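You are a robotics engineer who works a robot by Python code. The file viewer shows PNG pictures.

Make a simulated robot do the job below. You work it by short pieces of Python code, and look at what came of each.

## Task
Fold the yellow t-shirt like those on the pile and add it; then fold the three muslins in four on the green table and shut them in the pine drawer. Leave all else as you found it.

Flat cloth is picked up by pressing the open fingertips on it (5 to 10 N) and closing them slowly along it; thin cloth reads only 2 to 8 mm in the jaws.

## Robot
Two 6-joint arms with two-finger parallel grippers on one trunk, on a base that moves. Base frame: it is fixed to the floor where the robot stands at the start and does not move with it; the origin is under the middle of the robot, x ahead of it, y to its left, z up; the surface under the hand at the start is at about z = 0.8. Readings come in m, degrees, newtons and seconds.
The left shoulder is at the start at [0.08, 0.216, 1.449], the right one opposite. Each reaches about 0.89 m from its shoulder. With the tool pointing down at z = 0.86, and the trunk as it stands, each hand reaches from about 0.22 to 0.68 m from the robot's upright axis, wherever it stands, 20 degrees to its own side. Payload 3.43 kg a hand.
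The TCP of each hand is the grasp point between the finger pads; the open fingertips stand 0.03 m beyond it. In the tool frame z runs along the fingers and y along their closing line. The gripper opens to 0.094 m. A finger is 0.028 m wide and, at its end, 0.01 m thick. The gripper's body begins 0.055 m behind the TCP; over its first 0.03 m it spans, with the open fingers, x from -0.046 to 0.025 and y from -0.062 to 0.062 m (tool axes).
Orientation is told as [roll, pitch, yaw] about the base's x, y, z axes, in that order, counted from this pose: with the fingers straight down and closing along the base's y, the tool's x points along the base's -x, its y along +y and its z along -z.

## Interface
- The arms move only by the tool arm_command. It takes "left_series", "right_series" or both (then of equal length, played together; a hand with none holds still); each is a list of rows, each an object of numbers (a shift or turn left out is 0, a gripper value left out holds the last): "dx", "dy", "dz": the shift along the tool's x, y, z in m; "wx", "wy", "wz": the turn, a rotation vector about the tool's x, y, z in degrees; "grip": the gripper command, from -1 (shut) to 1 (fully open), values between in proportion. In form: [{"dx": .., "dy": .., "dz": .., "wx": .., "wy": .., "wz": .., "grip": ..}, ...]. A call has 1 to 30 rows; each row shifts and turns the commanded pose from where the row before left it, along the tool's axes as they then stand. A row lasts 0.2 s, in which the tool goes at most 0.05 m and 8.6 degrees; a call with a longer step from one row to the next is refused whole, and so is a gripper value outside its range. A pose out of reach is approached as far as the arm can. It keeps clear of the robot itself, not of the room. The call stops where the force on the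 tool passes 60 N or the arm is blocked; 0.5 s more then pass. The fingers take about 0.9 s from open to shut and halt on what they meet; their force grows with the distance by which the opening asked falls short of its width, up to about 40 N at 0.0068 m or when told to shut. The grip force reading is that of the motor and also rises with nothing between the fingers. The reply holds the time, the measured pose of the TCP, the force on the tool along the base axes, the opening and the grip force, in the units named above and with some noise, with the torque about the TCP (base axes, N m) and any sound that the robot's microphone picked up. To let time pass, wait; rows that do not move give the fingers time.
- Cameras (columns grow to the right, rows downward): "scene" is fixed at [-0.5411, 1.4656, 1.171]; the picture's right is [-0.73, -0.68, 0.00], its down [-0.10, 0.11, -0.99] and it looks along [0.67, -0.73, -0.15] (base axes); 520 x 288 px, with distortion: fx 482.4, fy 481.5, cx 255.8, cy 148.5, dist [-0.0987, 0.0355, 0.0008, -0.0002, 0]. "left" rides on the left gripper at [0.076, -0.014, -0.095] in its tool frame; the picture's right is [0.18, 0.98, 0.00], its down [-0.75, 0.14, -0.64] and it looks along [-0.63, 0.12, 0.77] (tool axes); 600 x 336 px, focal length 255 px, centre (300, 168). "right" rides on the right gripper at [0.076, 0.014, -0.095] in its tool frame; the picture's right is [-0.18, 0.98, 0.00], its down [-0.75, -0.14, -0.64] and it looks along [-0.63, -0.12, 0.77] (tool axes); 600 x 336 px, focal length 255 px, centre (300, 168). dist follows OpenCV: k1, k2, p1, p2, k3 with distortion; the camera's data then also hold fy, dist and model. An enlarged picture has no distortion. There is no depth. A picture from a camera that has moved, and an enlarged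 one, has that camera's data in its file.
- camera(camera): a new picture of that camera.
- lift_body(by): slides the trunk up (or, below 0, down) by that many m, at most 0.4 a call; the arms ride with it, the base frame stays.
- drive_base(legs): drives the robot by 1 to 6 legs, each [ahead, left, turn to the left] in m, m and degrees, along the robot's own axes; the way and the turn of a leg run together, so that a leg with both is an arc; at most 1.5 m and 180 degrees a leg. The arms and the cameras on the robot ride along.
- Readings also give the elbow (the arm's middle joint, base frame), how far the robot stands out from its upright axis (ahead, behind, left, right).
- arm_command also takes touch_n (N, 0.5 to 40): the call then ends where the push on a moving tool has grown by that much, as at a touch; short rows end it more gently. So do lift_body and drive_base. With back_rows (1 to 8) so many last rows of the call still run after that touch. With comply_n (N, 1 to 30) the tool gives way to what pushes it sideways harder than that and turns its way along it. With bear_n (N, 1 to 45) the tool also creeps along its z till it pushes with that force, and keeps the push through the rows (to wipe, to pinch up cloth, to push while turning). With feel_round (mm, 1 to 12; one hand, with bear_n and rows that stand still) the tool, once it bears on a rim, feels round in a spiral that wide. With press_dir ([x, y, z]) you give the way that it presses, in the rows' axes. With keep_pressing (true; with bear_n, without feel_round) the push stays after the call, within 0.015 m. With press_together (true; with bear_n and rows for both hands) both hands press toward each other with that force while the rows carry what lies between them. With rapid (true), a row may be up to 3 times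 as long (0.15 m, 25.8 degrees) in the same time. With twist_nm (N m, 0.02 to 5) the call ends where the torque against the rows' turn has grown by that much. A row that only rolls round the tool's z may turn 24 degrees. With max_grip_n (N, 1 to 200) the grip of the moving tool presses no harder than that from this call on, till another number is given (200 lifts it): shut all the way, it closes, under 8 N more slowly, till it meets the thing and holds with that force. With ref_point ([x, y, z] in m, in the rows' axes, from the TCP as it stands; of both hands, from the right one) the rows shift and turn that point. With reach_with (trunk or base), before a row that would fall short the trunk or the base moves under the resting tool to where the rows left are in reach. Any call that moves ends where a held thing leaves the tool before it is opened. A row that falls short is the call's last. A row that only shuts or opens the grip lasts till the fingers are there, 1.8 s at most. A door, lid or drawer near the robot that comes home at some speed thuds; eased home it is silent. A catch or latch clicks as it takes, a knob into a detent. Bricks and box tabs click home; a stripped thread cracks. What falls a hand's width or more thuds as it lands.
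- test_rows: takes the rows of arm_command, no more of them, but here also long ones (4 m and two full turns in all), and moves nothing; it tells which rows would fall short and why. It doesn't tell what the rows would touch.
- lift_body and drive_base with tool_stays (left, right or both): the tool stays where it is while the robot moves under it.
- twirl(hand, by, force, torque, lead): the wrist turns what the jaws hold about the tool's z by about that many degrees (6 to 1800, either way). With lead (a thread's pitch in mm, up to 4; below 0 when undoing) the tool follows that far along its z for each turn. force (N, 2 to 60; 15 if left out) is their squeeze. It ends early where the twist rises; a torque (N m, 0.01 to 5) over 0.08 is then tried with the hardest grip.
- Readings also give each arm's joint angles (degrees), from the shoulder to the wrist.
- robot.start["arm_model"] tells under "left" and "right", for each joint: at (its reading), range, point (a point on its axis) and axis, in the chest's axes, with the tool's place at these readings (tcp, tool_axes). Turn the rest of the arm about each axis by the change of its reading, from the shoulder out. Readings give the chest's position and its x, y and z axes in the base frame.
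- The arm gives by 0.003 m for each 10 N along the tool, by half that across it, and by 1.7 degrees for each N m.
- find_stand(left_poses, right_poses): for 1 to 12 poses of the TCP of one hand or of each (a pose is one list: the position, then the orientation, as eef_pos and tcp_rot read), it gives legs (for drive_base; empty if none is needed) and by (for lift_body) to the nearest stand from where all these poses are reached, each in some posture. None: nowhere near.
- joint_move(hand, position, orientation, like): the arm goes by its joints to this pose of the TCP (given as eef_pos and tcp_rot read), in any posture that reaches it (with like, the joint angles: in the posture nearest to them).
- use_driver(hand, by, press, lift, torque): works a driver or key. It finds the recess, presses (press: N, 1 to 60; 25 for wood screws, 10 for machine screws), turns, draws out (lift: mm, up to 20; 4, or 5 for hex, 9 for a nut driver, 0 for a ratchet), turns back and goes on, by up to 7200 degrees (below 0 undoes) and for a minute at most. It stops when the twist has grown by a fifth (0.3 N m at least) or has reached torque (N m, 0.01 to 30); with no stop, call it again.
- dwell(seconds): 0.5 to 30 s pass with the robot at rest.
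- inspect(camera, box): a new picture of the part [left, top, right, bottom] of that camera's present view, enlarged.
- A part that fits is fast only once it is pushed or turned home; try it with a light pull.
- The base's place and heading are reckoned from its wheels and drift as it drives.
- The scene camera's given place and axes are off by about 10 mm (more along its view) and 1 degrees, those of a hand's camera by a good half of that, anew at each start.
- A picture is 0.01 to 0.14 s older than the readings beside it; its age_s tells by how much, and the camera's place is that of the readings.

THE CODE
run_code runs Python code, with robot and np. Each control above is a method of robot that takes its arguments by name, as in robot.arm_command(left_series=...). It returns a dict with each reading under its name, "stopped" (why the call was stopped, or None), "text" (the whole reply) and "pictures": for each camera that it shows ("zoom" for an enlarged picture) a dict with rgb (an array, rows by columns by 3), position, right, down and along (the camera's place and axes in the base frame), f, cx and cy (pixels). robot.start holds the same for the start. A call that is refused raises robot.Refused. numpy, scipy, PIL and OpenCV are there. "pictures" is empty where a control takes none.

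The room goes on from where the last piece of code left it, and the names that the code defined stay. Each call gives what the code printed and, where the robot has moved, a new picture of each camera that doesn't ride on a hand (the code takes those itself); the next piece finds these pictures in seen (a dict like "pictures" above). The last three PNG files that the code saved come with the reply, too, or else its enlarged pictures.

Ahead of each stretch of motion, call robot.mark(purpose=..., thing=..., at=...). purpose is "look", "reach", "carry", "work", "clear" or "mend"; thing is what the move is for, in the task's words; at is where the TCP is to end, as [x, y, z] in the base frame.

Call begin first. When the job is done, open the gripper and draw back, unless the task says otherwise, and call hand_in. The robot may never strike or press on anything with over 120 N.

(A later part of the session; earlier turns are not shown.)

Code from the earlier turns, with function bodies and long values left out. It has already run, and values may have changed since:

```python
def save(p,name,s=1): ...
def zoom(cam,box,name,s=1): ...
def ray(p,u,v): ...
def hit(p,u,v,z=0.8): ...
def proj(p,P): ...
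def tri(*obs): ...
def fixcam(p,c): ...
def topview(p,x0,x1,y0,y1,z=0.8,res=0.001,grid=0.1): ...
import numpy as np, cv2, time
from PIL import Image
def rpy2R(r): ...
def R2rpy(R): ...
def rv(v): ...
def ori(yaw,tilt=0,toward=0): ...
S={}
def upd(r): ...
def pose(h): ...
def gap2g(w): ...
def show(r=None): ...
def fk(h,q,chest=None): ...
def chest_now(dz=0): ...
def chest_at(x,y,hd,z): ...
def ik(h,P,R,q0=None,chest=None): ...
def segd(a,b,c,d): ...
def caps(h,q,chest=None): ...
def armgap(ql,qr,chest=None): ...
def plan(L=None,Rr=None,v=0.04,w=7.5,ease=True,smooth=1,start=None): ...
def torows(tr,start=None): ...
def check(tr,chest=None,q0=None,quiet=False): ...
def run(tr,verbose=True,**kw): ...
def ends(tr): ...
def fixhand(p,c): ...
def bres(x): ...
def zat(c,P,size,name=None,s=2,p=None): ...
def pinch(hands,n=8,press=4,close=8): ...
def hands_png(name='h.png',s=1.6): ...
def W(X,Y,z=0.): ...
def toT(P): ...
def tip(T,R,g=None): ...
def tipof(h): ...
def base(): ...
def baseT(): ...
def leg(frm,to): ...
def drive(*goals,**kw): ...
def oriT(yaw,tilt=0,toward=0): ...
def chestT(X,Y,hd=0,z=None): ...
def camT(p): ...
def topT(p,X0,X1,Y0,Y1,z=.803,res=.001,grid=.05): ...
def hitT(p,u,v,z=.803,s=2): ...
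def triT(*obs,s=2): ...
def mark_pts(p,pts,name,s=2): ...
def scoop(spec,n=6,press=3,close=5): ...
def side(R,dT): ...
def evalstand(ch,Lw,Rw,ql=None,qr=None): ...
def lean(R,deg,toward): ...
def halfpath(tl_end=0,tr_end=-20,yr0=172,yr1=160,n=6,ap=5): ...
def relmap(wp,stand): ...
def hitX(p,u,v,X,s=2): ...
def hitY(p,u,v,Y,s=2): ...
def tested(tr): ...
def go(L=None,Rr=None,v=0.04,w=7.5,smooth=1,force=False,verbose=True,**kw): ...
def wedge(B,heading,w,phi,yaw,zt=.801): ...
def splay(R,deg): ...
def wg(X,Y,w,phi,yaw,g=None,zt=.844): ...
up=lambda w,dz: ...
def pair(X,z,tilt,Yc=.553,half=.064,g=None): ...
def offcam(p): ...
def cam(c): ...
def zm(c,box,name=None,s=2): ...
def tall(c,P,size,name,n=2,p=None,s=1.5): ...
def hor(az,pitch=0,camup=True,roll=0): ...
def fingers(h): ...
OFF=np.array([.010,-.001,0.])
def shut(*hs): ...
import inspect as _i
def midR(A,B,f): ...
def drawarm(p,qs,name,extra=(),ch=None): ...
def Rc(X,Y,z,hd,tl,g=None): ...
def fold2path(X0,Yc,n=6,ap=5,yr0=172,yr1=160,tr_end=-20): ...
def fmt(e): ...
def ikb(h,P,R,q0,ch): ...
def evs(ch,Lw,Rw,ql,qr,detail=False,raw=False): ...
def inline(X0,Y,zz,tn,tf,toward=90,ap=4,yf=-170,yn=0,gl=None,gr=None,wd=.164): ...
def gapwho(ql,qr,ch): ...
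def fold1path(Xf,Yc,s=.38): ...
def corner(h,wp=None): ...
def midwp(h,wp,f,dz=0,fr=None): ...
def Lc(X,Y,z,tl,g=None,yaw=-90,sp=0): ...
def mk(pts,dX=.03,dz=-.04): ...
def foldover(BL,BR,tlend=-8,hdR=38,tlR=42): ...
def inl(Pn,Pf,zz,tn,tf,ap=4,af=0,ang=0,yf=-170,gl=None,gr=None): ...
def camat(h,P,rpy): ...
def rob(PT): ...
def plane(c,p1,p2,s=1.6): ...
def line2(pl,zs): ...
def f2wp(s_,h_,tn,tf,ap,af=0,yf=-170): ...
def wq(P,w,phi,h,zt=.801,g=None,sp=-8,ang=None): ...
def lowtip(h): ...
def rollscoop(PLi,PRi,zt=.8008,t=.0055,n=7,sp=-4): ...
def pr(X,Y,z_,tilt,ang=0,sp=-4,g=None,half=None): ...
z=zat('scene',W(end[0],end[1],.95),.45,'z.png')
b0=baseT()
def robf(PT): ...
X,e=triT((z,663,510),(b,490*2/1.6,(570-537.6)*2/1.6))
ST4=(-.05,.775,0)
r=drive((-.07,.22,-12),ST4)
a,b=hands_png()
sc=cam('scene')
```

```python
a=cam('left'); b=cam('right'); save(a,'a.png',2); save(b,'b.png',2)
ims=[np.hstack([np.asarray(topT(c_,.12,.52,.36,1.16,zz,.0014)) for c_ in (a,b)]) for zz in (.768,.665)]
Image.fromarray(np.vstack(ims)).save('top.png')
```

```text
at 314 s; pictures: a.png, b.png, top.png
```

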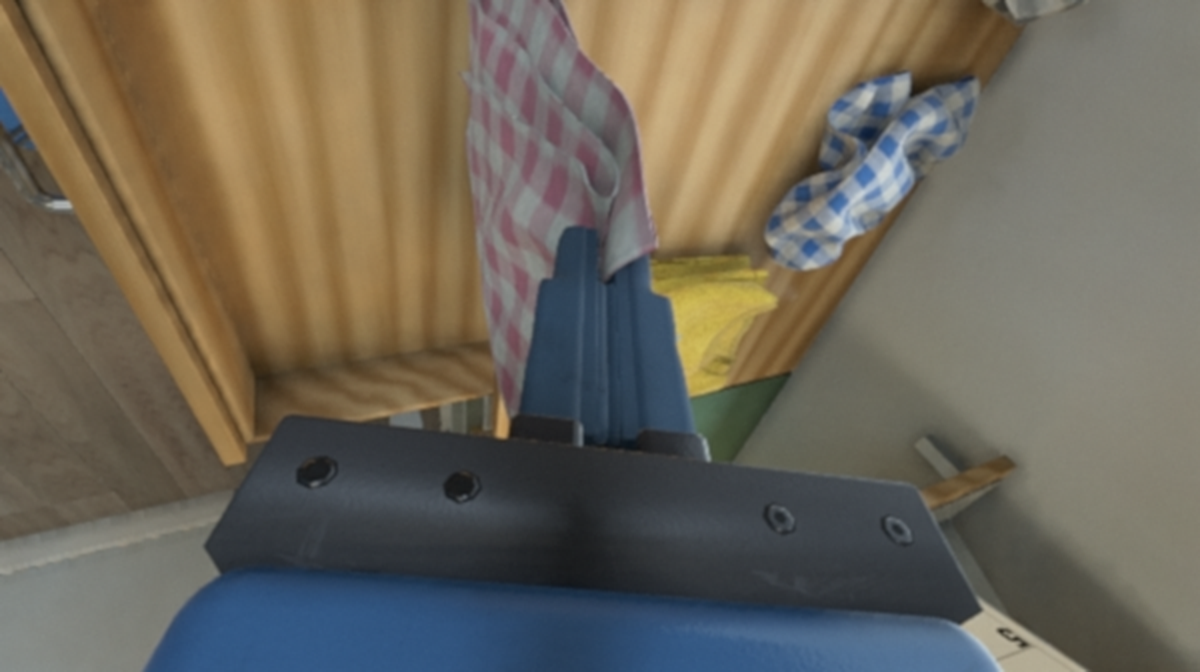

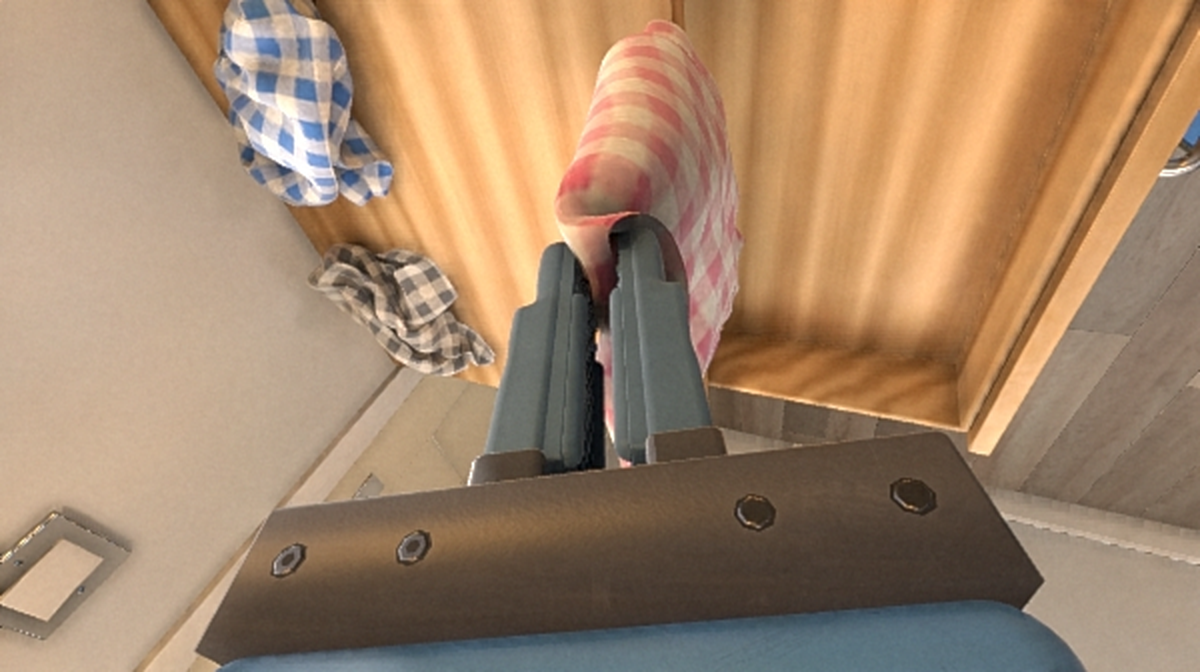

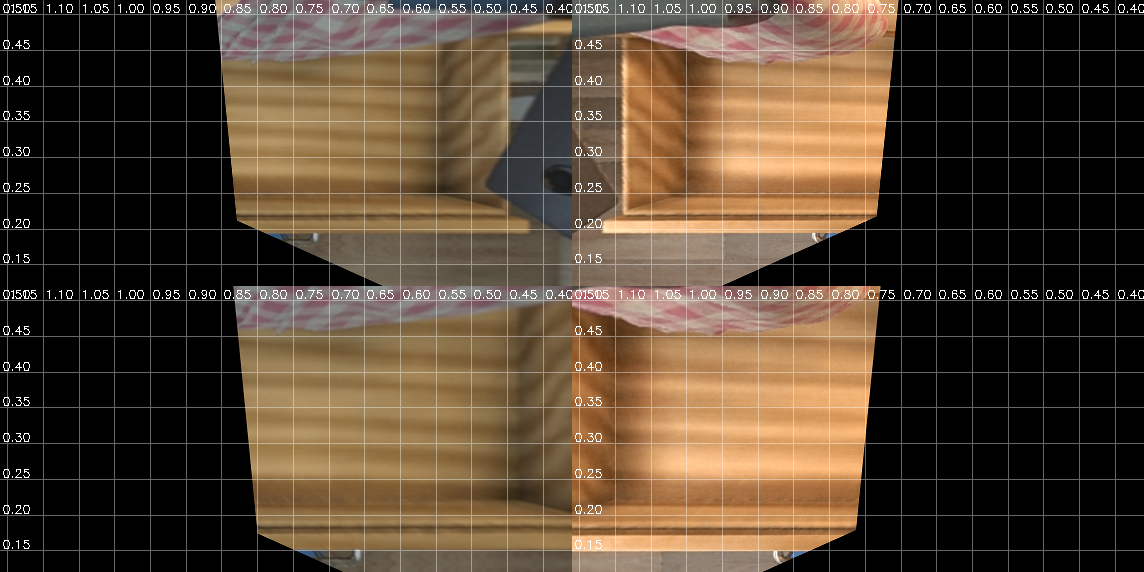

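```python
print(toT(a['position']),toT(b['position']))
for nm,c_,uv in [('R panel outer',b,(990,455)),('R panel inner',b,(969,450)),('L panel outer',a,(226,465)),('L panel inner',a,(246,461)),('R box top in',b,(960,423)),('L box top in',a,(254,437))]:
    print(nm,[hitT(c_,*uv,zz).round(3) for zz in (.768,.755)])
for nm,c_,uv in [('R floor',b,(958,370)),('L floor',a,(253,377)),('R floor edge',b,(1105,10)),('L floor edge',a,(105,20))]:
    print(nm,[hitT(c_,*uv,zz).round(3) for zz in (.69,.68,.67,.66)])
print('cab edge',[hitT(b,u,10,zz).round(3) for u,zz in ((672,.798),(683,.775))],hitT(a,497,420,.798).round(3))
print('handle',triT((a,60,205),(b,1175,172)))
```

```text
[0.3489 0.9339 1.1409] [0.3558 0.6304 1.1363]
R panel outer [array([0.194, 1.116, 0.768]), array([0.188, 1.133, 0.755])]
R panel inner [array([0.211, 1.115, 0.768]), array([0.206, 1.132, 0.755])]
L panel outer [array([0.195, 0.422, 0.768]), array([0.19 , 0.404, 0.755])]
L panel inner [array([0.212, 0.421, 0.768]), array([0.208, 0.403, 0.755])]
R box top in [array([0.228, 1.077, 0.768]), array([0.224, 1.092, 0.755])]
L box top in [array([0.228, 0.458, 0.768]), array([0.224, 0.441, 0.755])]
R floor [array([0.224, 1.086, 0.69 ]), array([0.221, 1.096, 0.68 ]), array([0.218, 1.107, 0.67 ]), array([0.216, 1.117, 0.66 ])]
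L floor [array([0.226, 0.461, 0.69 ]), array([0.223, 0.451, 0.68 ]), array([0.221, 0.44 , 0.67 ]), array([0.218, 0.43 , 0.66 ])]
R floor edge [array([0.23 , 0.757, 0.69 ]), array([0.227, 0.76 , 0.68 ]), array([0.224, 0.763, 0.67 ]), array([0.222, 0.766, 0.66 ])]
L floor edge [array([0.228, 0.801, 0.69 ]), array([0.225, 0.798, 0.68 ]), array([0.223, 0.795, 0.67 ]), array([0.22 , 0.792, 0.66 ])]
cab edge [array([0.467, 0.707, 0.798]), array([0.467, 0.713, 0.775])] [0.465 0.439 0.798]
handle (array([0.2302, 0.7732, 0.8615]), array([0.0009, 0.0009]))
at 314 s; pictures: none, as the robot has not moved
```

```python
def drawerpath(Y,Xe=.466,zf=.675,L=.19,dY=.02):
    pts=[(Xe-.066,Y+dY,zf+L+.125,24),(Xe-.06,Y+dY,zf+L+.085,24),(Xe-.014,Y+dY,zf+L+.016,24),(Xe-.036,Y+dY*.7,zf+L-.007,20),(Xe-.081,Y+dY*.3,zf+L-.035,14),(Xe-.135,Y,zf+.10,7),(Xe-.176,Y,zf+.036,3)]
    return [pr(X,Y_,z_,t_) for X,Y_,z_,t_ in pts]
P=drawerpath(.755)
robot.mark(purpose='carry',thing='folded pink muslin',at=[float(x) for x in P[-1][0][0]])
r=go([x[0] for x in P],[x[1] for x in P],v=.024,w=5)
a,b=hands_png()
z=zat('scene',W(.33,.76,.74),.4,'z.png')
```

```text
left rows 18 bad [] err [0. 0.] qmin [ -34.   -6.    0.   80.   -7. -103.  -67.] qmax [-25.  -0.   0. 127.   2. -70. -57.] step 5.0 lowest link 0.808
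right rows 18 bad [] err [0. 0.] qmin [ -25.  -10.    0.   84.   -6. -103.  -69.] qmax [-21.  -1.   0. 127.   3. -70. -67.] step 5.0 lowest link 0.808
arm gap 0.043 at 0
left [0.4093 0.7661 0.7408] [3.1, -4.1, -98.9] F [-0.3, -1.3, 0.3] gap 0.0027 18.3 q [-33.9, -6.0, 0.0, 80.3, 1.7, -69.5, -56.7]
right [0.3888 0.6386 0.7412] [-3.3, -4.0, 81.7] F [0.6, -0.4, 0.2] gap 0.0101 35.3 q [-24.1, -10.4, 0.0, 84.6, 2.4, -69.5, -66.9]
t 318.4 base [0.0732, 0.7838, -8.7] chest [0.0716, 0.7805, 1.4308] out [0.38, 0.4, 0.36, 0.37]
  > left joints allow a turn about the tool's z of: [110.0, -230.0]
  > right joints allow a turn about the tool's z of: [240.0, -100.0]
  > stops so far: 1
wall 26.1
at 318 s; pictures: scene, h.png, z.png
```

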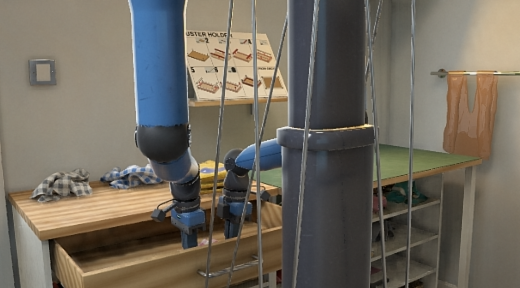

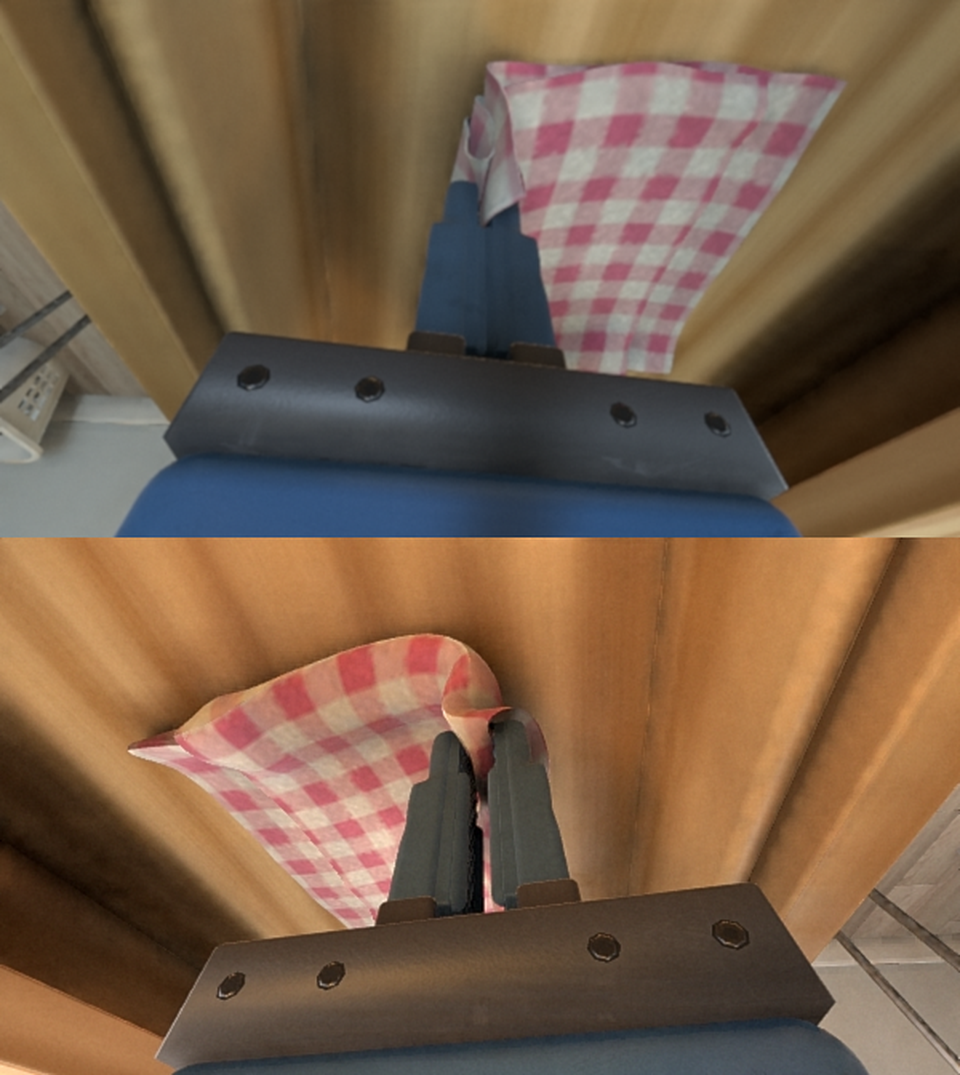

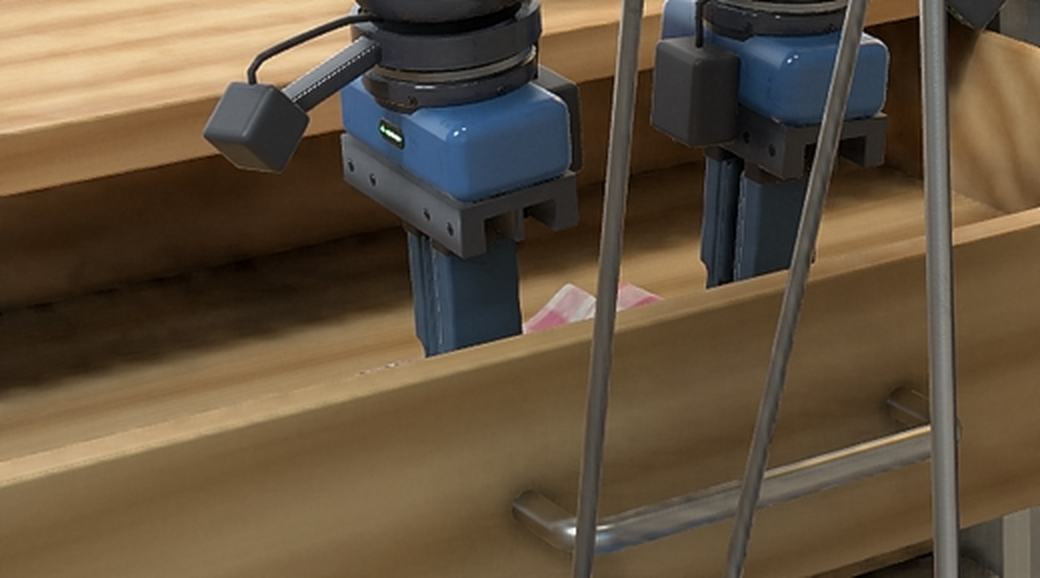

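```python
print('floor',hitX(b,660,32,.224,1.6).round(3),hitX(b,630,352,.224,1.6).round(3),hitX(a,300,60,.224,1.6).round(3),hitX(a,330,320,.224,1.6).round(3))
print('right far corner',triT((a,670,372),(b,128,748-537.6),s=1.6))
for zz in (.675,.685): print('left far',hitT(a,845,80,zz,1.6).round(3),'left near',hitT(a,488,62,zz,1.6).round(3))
print(toT(tipof('left')),toT(tipof('right')))
```

```text
floor [0.224 0.65  0.672] [0.224 0.831 0.679] [0.224 0.853 0.686] [0.224 0.711 0.684]
right far corner (array([0.4562, 0.6806, 0.6834]), array([0.0004, 0.0004]))
left far [0.426 0.877 0.675] left near [0.287 0.859 0.675]
left far [0.416 0.879 0.685] left near [0.286 0.862 0.685]
[0.2903 0.817  0.7109] [0.2894 0.6922 0.7113]
at 318 s; pictures: none, as the robot has not moved
```

```python
g1=gap2g(.022)
P=[pr(.272,.755,.702,1),pr(.272,.755,.702,1,g=g1),pr(.258,.755,.706,0,g=g1),pr(.262,.755,.77,2,g=g1),pr(.33,.755,.89,18,half=.085,g=gap2g(.04)),pr(.47,.745,.99,38,half=.11,g=gap2g(.04))]
robot.mark(purpose='clear',thing='folded pink muslin',at=[float(x) for x in P[-1][0][0]])
r=go([x[0] for x in P[:3]],[x[1] for x in P[:3]],v=.012,w=5,verbose=False)
r=go([x[0] for x in P[3:]],[x[1] for x in P[3:]],v=.035,w=6)
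a,b=hands_png()
zl=zat('left',W(.79,.73,.83),.36,'zl.png'); zr=zat('right',W(.79,.73,.83),.36,'zr.png')
```

```text
left rows 12 bad [] err [0. 0.] qmin [-36. -14.   0.  90. -11. -86. -70.] qmax [-23.  -3.   0. 120.   3. -76. -54.] step 7.0 lowest link 0.837
right rows 12 bad [] err [0. 0.] qmin [-26. -18.   0.  94.  -3. -85. -82.] qmax [-10.  -6.   0. 123.   3. -76. -65.] step 7.0 lowest link 0.837
arm gap 0.044 at 0
left [0.5758 0.7779 1.0146] [38.0, -2.9, -101.4] F [-3.2, -1.2, -1.0] gap 0.0394 0.0 q [-23.6, -2.8, 0.0, 119.3, -10.6, -79.9, -69.8]
right [0.542  0.5589 1.0141] [-38.1, -3.0, 84.0] F [-0.1, 1.4, -1.8] gap 0.0394 0.0 q [-10.3, -6.3, 0.0, 122.9, -2.5, -78.4, -81.7]
t 322.9 base [0.0732, 0.7838, -8.7] chest [0.0714, 0.7805, 1.4308] out [0.54, 0.4, 0.36, 0.37]
  > left joints allow a turn about the tool's z of: [100.0, -240.0]
  > right joints allow a turn about the tool's z of: [250.0, -90.0]
  > stops so far: 1
wall 4.4
at 323 s; pictures: scene, h.png, zl.png, zr.png
```

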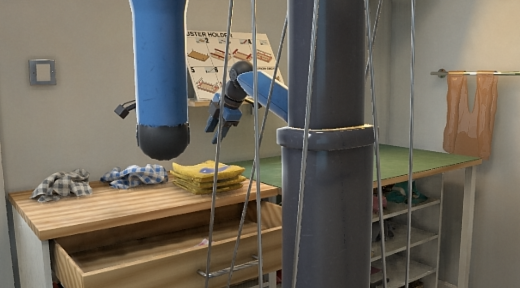

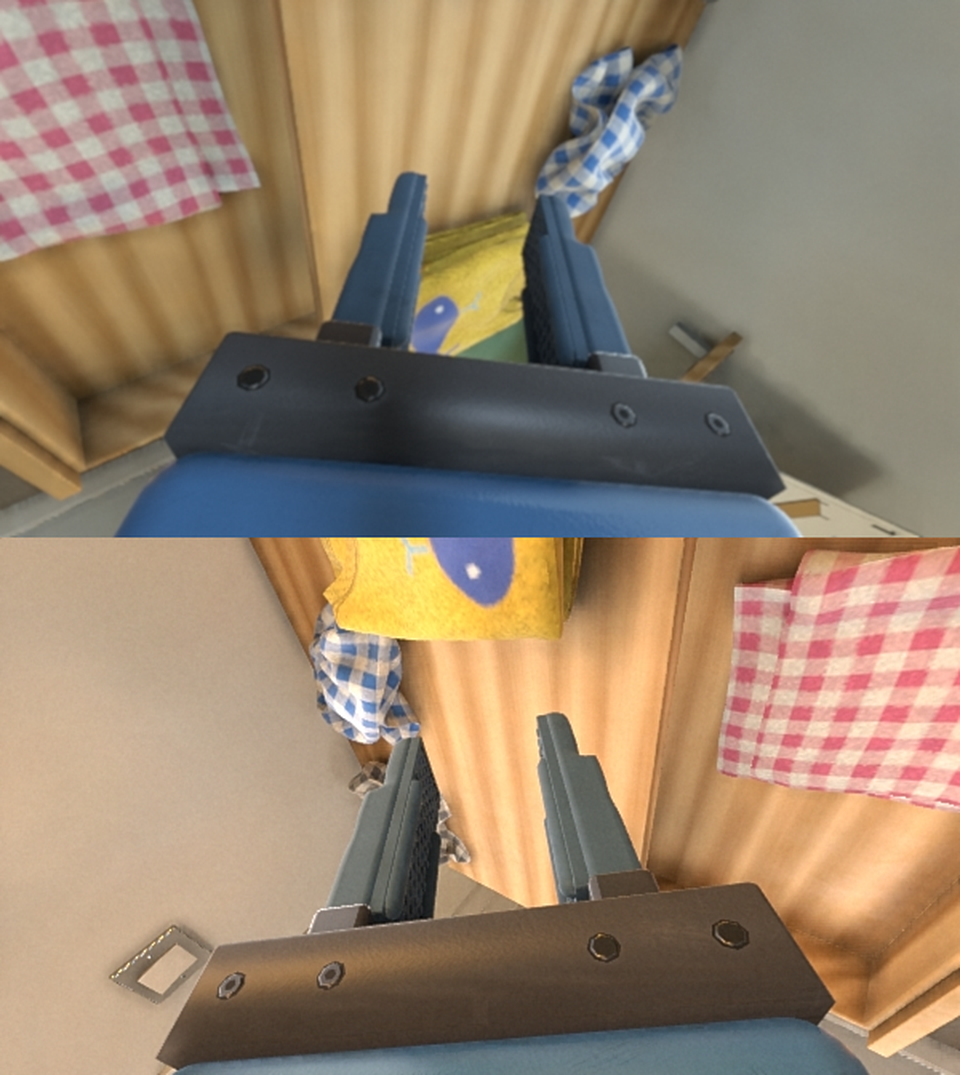

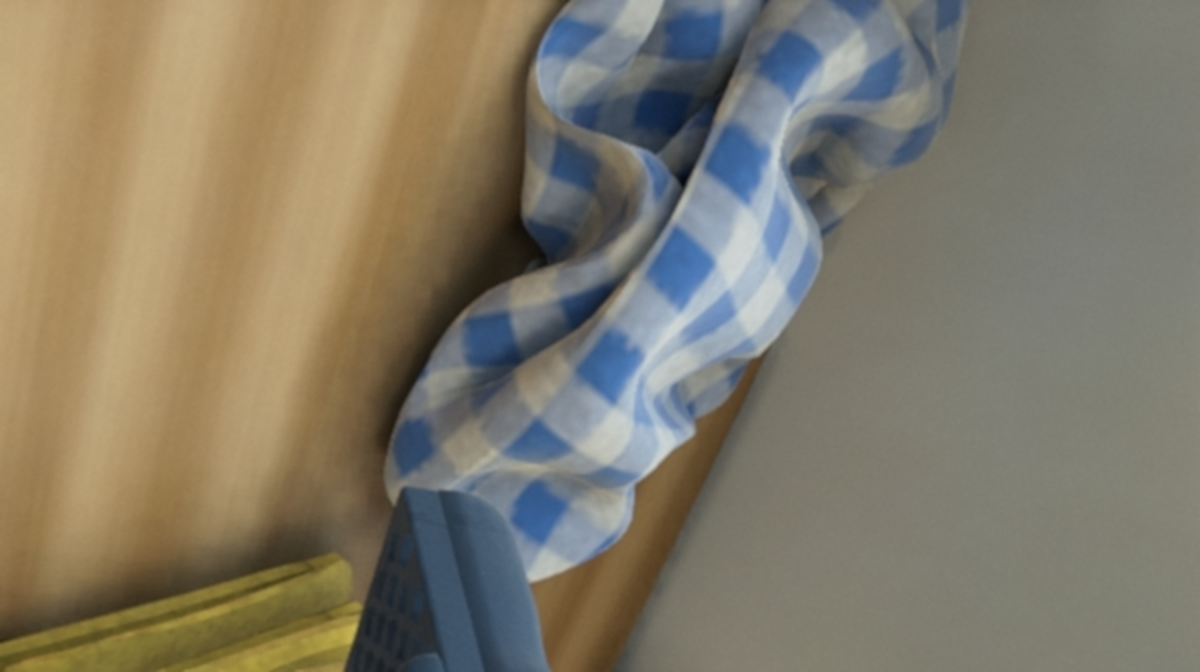

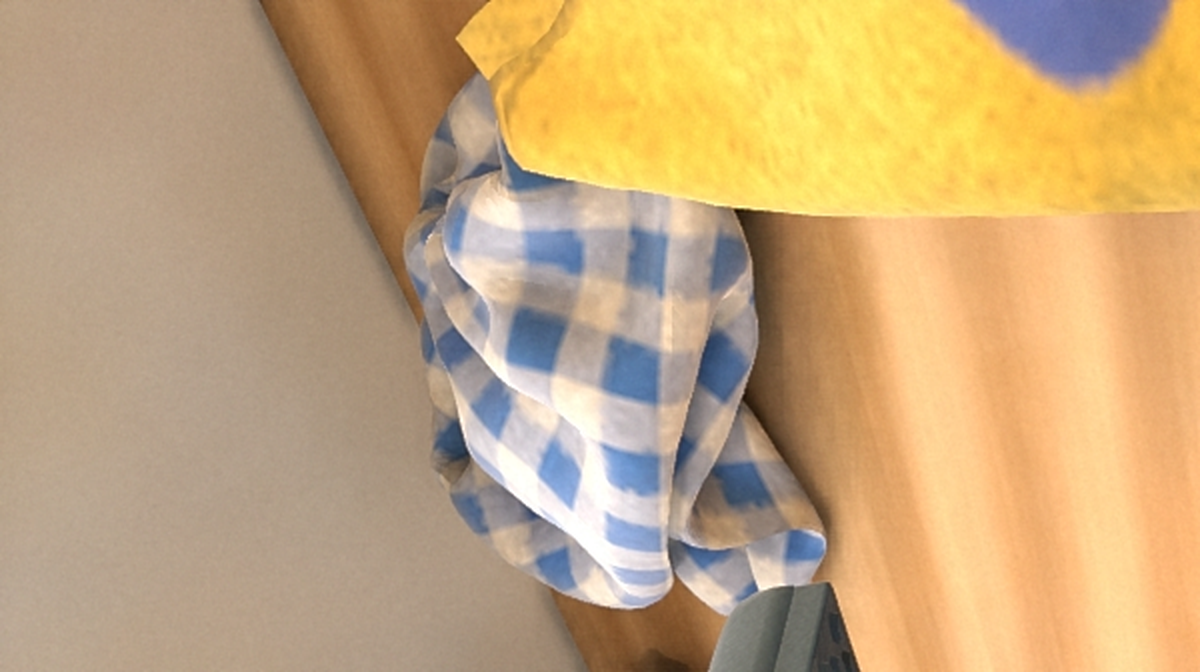

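```python
ims=[np.asarray(topT(c_,.2,.52,.6,.92,.687,.0007)) for c_ in (a,b)]
Image.fromarray(np.hstack(ims)).save('top.png')
ims=[np.asarray(topT(c_,.66,.96,.58,.90,.84,.0007)) for c_ in (a,b)]
Image.fromarray(np.hstack(ims)).save('top2.png')
z=zat('scene',W(.79,.73,.83),.35,'z.png')
```

```text
at 323 s; pictures: top.png, top2.png, z.png
```

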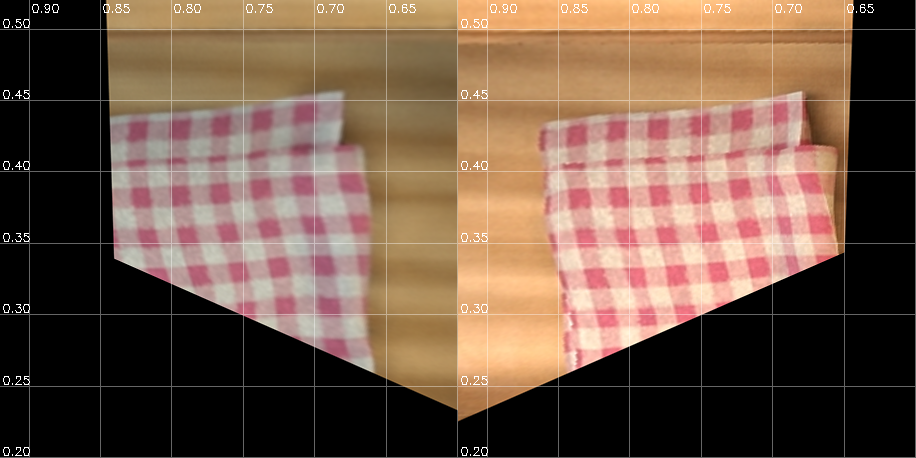

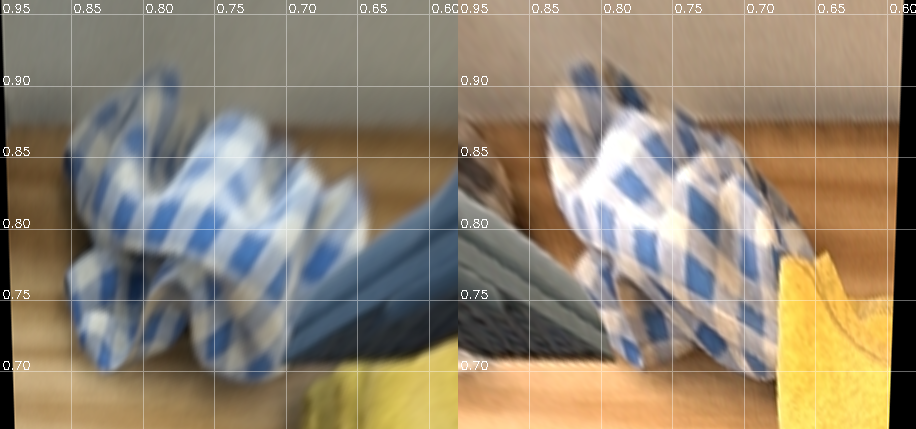

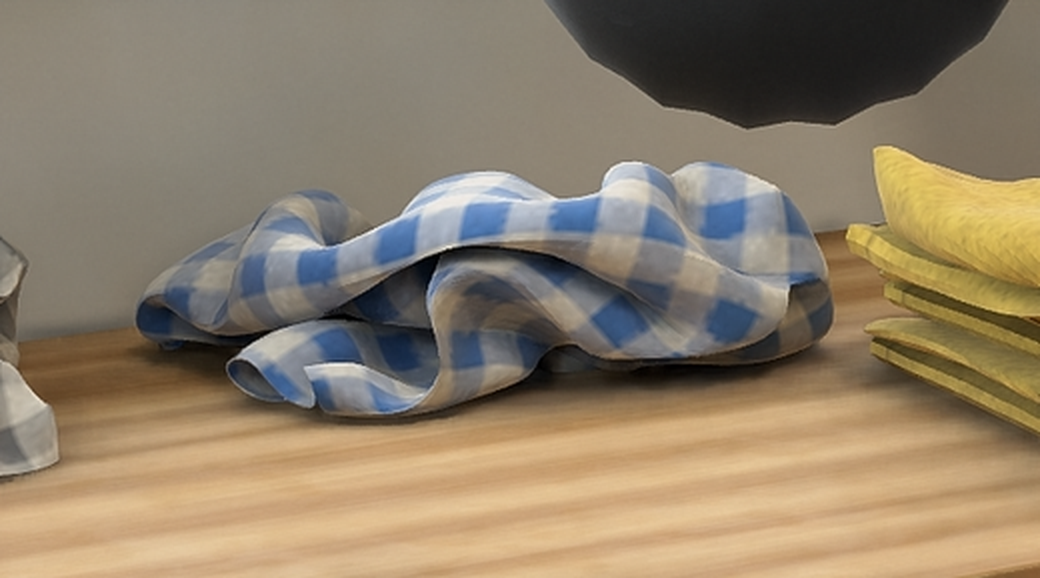

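```python
Pq=hitT(z,310,385,.815); print(Pq)
z2=zat('scene',W(*Pq),.13,'z.png')
zl=zat('left',W(.735,.83,.815),.30,'zl.png')
zr=zat('right',W(.735,.83,.815),.2,'zr.png')
```

```text
[0.7623 0.8183 0.815 ]
at 323 s; pictures: z.png, zl.png, zr.png
```

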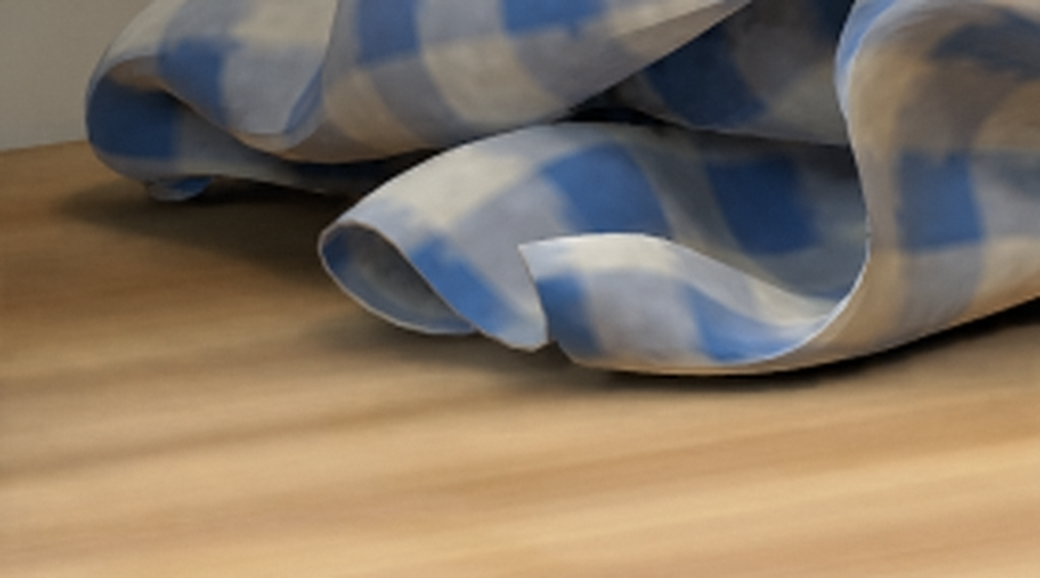

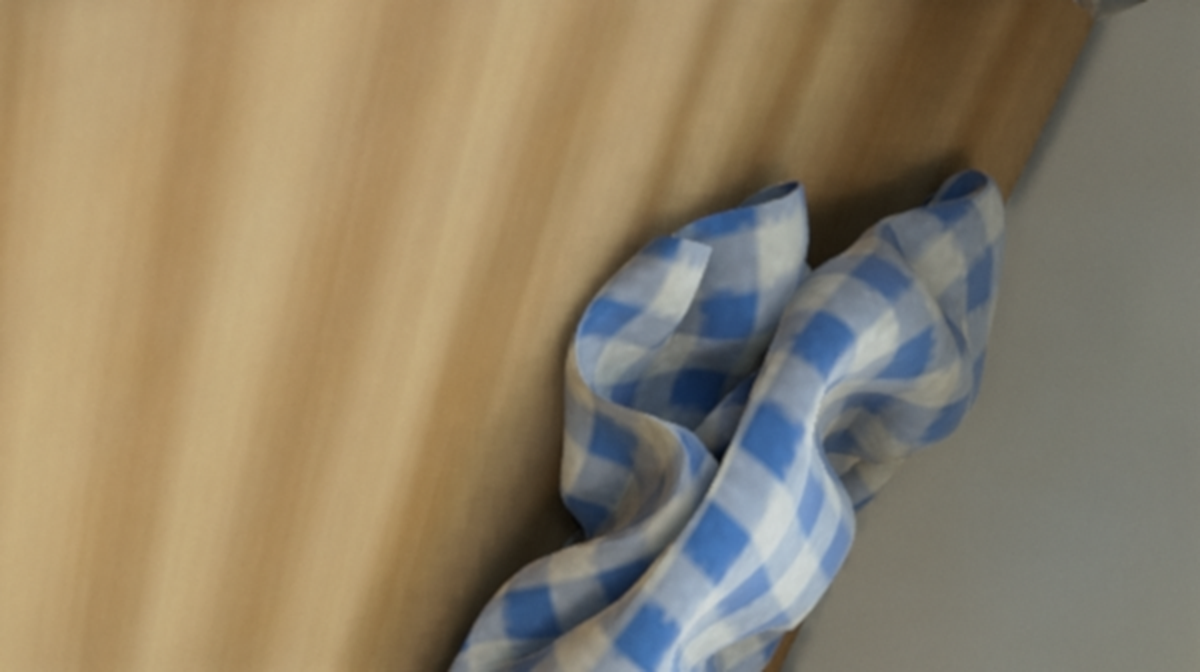

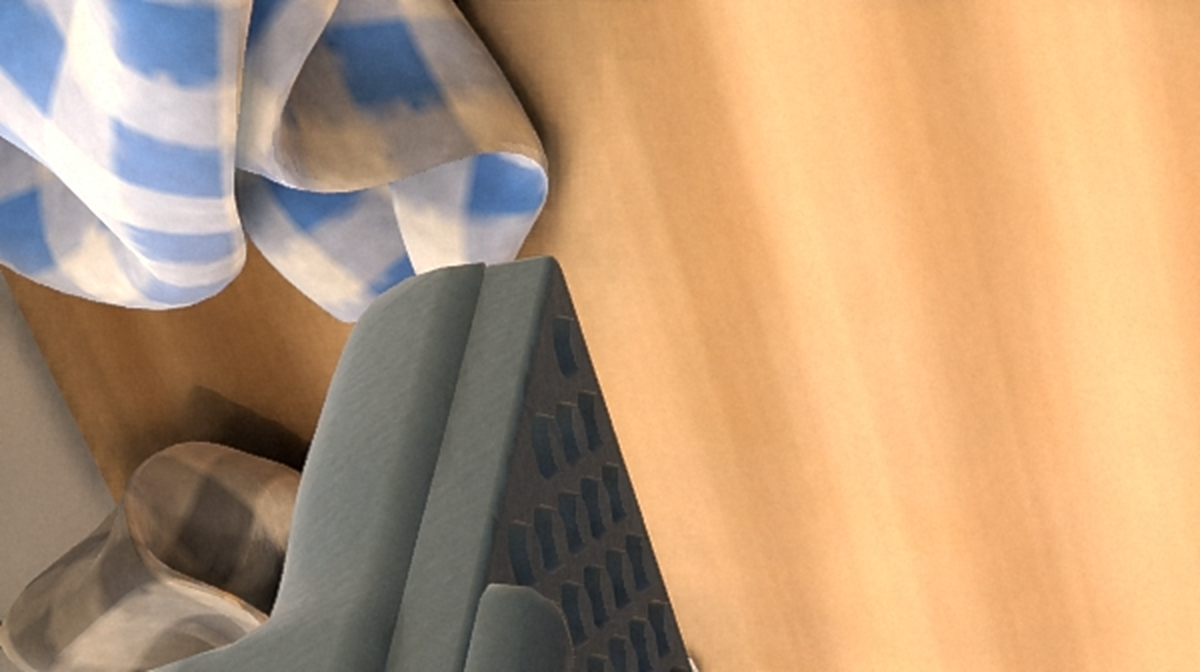

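```python
zf=zat('scene',tipof('right'),.14,'z.png'); 
Pq,Rq_=pose('right'); w=S['right_finger_gap']/2
pts=[Pq+Rq_@np.array([x,s*y,.032]) for s in(-1,1) for x in(-.012,.012) for y in(w,w+.009)]
mark_pts(zf,pts,'m.png'); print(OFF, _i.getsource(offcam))
print('S-curve low point L/R',triT((zl,600,402),(zr,490,155)),triT((zl,578,350),(zr,545,185)))
print('loop tip',triT((zl,800,183),(z2,320,243)),'ridge',triT((zl,712,245),(z2,520,245)))
```

```text
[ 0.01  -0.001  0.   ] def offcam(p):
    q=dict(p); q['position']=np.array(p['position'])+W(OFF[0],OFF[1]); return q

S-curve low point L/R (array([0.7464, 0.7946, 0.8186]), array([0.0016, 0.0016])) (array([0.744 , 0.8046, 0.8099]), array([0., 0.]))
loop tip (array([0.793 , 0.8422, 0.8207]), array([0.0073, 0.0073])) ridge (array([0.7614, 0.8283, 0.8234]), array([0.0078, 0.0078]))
at 323 s; pictures: z.png, m.png
```

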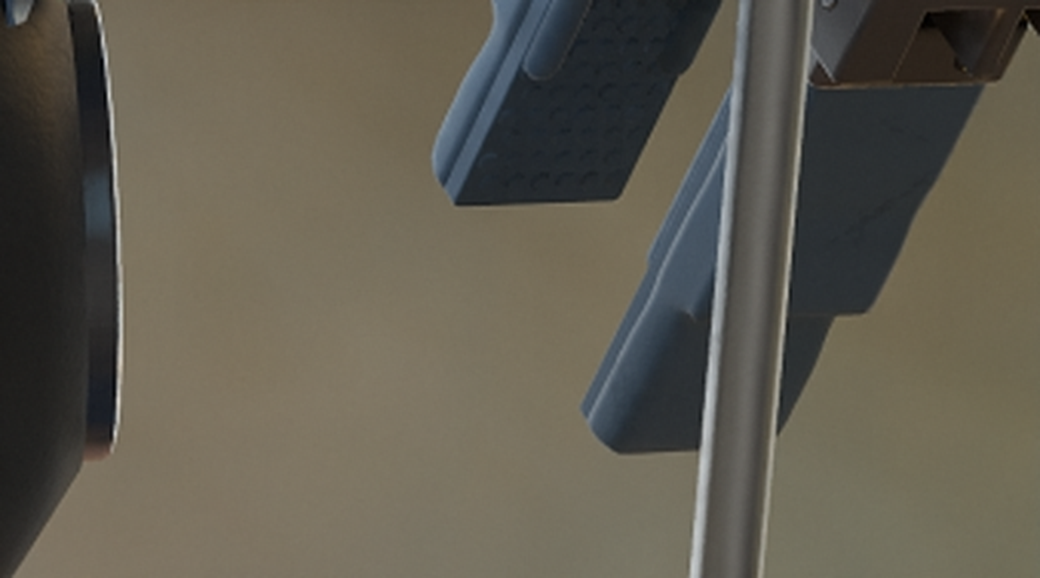

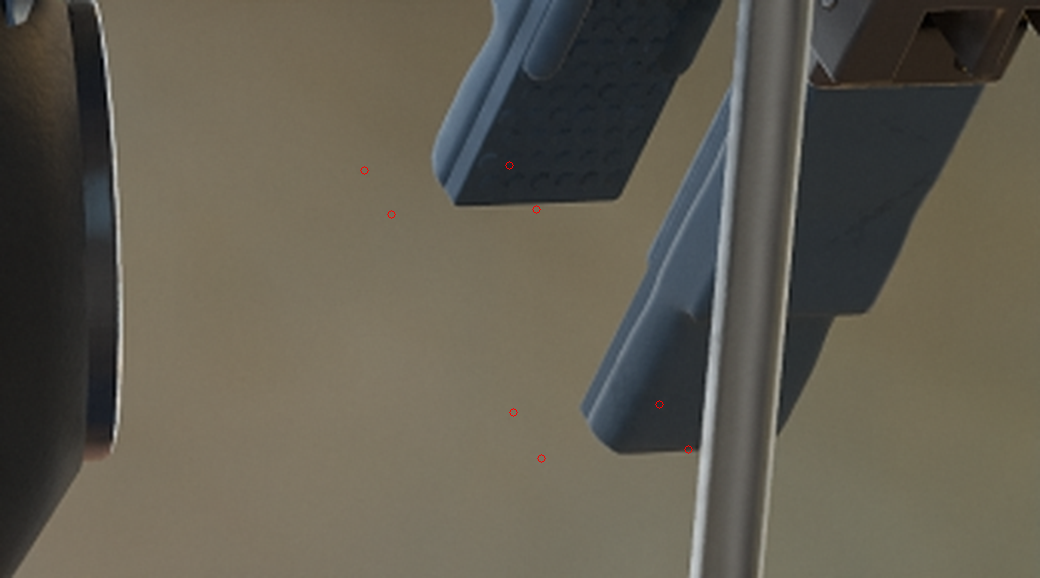

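```python
OFF=np.array([.013,.009,0.])
z2=dict(z2); z2['position']=np.array(z2['position'])+W(.003,.010)
print('loop tip',triT((zl,800,183),(z2,320,243)),'ridge',triT((zl,712,245),(z2,520,245)))
print('ridge2',triT((zl,685,310),(z2,650,235)),'notch',triT((zl,672,237),(z2,550,340)))
for uv in [(672,237),(640,255),(610,280),(590,305)]: print(uv,triT((zl,)+uv,(z2,575,366)))
print('loop bottom',triT((zl,700,222),(z2,530,350)),triT((zl,680,230),(z2,530,350)))
print('S',triT((zl,578,350),(z2,800,345)),triT((zl,600,402),(z2,868,255)),triT((zl,680,430),(z2,845,60)))
t_=topT(zl,.72,.83,.76,.87,.81,.0002); Image.fromarray(np.asarray(t_)).save('top.png')
```

```text
loop tip (array([0.8017, 0.8451, 0.8177]), array([0.0023, 0.0023])) ridge (array([0.7674, 0.8319, 0.8214]), array([0.0027, 0.0027]))
ridge2 (array([0.7689, 0.8146, 0.8198]), array([0.0028, 0.0028])) notch (array([0.7675, 0.829 , 0.8087]), array([0.003, 0.003]))
(672, 237) (array([0.7734, 0.8256, 0.8038]), array([0.0047, 0.0047]))
(640, 255) (array([0.7622, 0.8256, 0.8056]), array([0.0008, 0.0008]))
(610, 280) (array([0.7529, 0.8243, 0.8072]), array([0.0036, 0.0036]))
(590, 305) (array([0.7479, 0.8222, 0.8081]), array([0.0072, 0.0072]))
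loop bottom (array([0.7807, 0.8292, 0.8053]), array([0.0052, 0.0052])) (array([0.7729, 0.8297, 0.8065]), array([0.003, 0.003]))
S (array([0.7469, 0.8023, 0.8075]), array([0.0011, 0.0011])) (array([0.7514, 0.7914, 0.8166]), array([0.0015, 0.0015])) (array([0.7541, 0.7933, 0.8417]), array([0.0026, 0.0026]))
at 323 s; pictures: top.png
```

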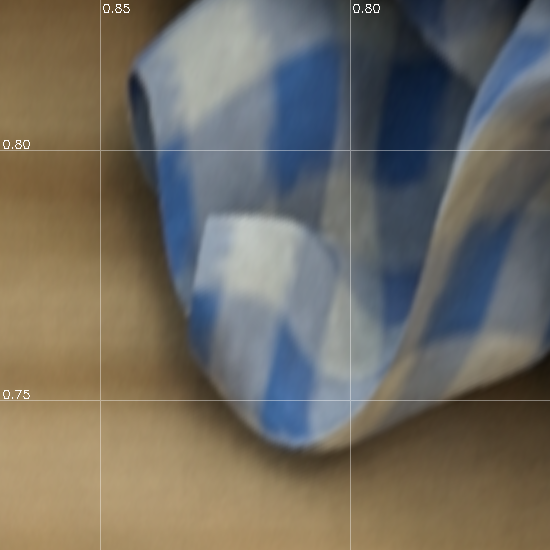

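```python
def lgr(tl,hd=-15,w=.034,zt=.803,B=(.7505,.8195)):
    P,R,g=wedge(B,hd,w,tl,-90+hd,zt); return (P,R,g)
for st in ((-.046,.786,0),(-.015,.66,0),(-.015,.66,8),(0,.62,0)):
  for zc in (1.36,1.32,1.28,1.24):
    out=[]
    for tl in (30,38,45):
        w_=lgr(tl); q,e1,e2=ikb('left',w_[0],w_[1],[0,40,0,50,0,-60,-90],chestT(*st,zc)); out.append(f"{tl}:{max(e1,e2):.0f}/{q[3]:.0f}")
    print(st,zc,*out)
```

```text
(-0.046, 0.786, 0) 1.36 30:30/13 38:18/13 45:10/13
(-0.046, 0.786, 0) 1.32 30:15/12 38:2/12 45:0/32
(-0.046, 0.786, 0) 1.28 30:3/13 38:0/37 45:0/46
(-0.046, 0.786, 0) 1.24 30:0/32 38:0/47 45:0/55
(-0.015, 0.66, 0) 1.36 30:0/26 38:0/41 45:0/46
(-0.015, 0.66, 0) 1.32 30:0/43 38:0/52 45:0/57
(-0.015, 0.66, 0) 1.28 30:0/53 38:0/61 45:0/66
(-0.015, 0.66, 0) 1.24 30:0/59 38:0/67 45:0/72
(-0.015, 0.66, 8) 1.36 30:17/12 38:5/12 45:0/25
(-0.015, 0.66, 8) 1.32 30:3/12 38:0/36 45:0/44
(-0.015, 0.66, 8) 1.28 30:0/34 38:0/48 45:0/54
(-0.015, 0.66, 8) 1.24 30:0/45 38:0/56 45:0/62
(0, 0.62, 0) 1.36 30:0/39 38:0/48 45:0/53
(0, 0.62, 0) 1.32 30:0/51 38:0/59 45:0/63
(0, 0.62, 0) 1.28 30:0/59 38:0/66 45:0/70
(0, 0.62, 0) 1.24 30:0/65 38:0/72 45:0/76
at 323 s; pictures: none, as the robot has not moved
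```

```python
wg_=lgr(38); pre=(wg_[0]+W(-.012,.003,.05),wg_[1],wg_[2])
robot.mark(purpose='reach',thing='blue muslin, corner',at=[float(x) for x in wg_[0]])
r=go([up(pre,.15)],None,v=.04,w=6)
r=upd(robot.lift_body(by=-.15,tool_stays='right')); show(r); print(r['stopped'],toT(tipof('left')))
a=cam('left'); save(a,'a.png',2)
zl=zat('left',W(.765,.82,.812),.16,'zl.png')
z=zat('scene',W(.765,.82,.83),.18,'z.png')
```

```text
left rows 9 bad [] err [0. 0.] qmin [-22.   3.   0.  55.  -9. -79. -91.] qmax [-14.  44.   0. 114.   1. -60. -73.] step 10.0 lowest link 1.016
arm gap 0.134 at 0
left [0.8495 0.7044 1.0425] [38.2, -0.2, -113.4] F [-2.0, -0.4, -0.7] gap 0.0331 0.0 q [-13.7, 43.3, 0.0, 55.4, 0.9, -60.5, -91.2]
right [0.5425 0.559  1.0131] [-38.1, -2.9, 84.0] F [0.4, 1.2, -1.1] gap 0.0394 0.0 q [-10.3, -6.3, 0.0, 122.7, -2.5, -78.3, -81.6]
t 325.2 base [0.0732, 0.7838, -8.7] chest [0.0716, 0.7806, 1.4308] out [0.82, 0.4, 0.36, 0.37]
  > left joints allow a turn about the tool's z of: [80.0, -260.0]
  > stops so far: 1
wall 3.3
left [0.8497 0.7042 0.8927] [38.3, -0.2, -113.4] F [-1.2, 0.3, 1.0] gap 0.0331 0.0 q [-13.7, 43.3, 0.0, 55.3, 0.9, -60.3, -91.2]
right [0.5426 0.5591 1.0137] [-38.0, -3.0, 84.0] F [-0.1, 0.5, -1.6] gap 0.0394 0.1 q [-10.4, 9.0, 0.0, 137.9, -2.6, -108.8, -82.9]
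t 328.1 base [0.0732, 0.7838, -8.7] chest [0.0717, 0.7804, 1.2814] out [0.82, 0.4, 0.36, 0.37]
  > stops so far: 1
None [0.7514 0.8198 0.8692]
at 328 s; pictures: scene, a.png, zl.png, z.png
```

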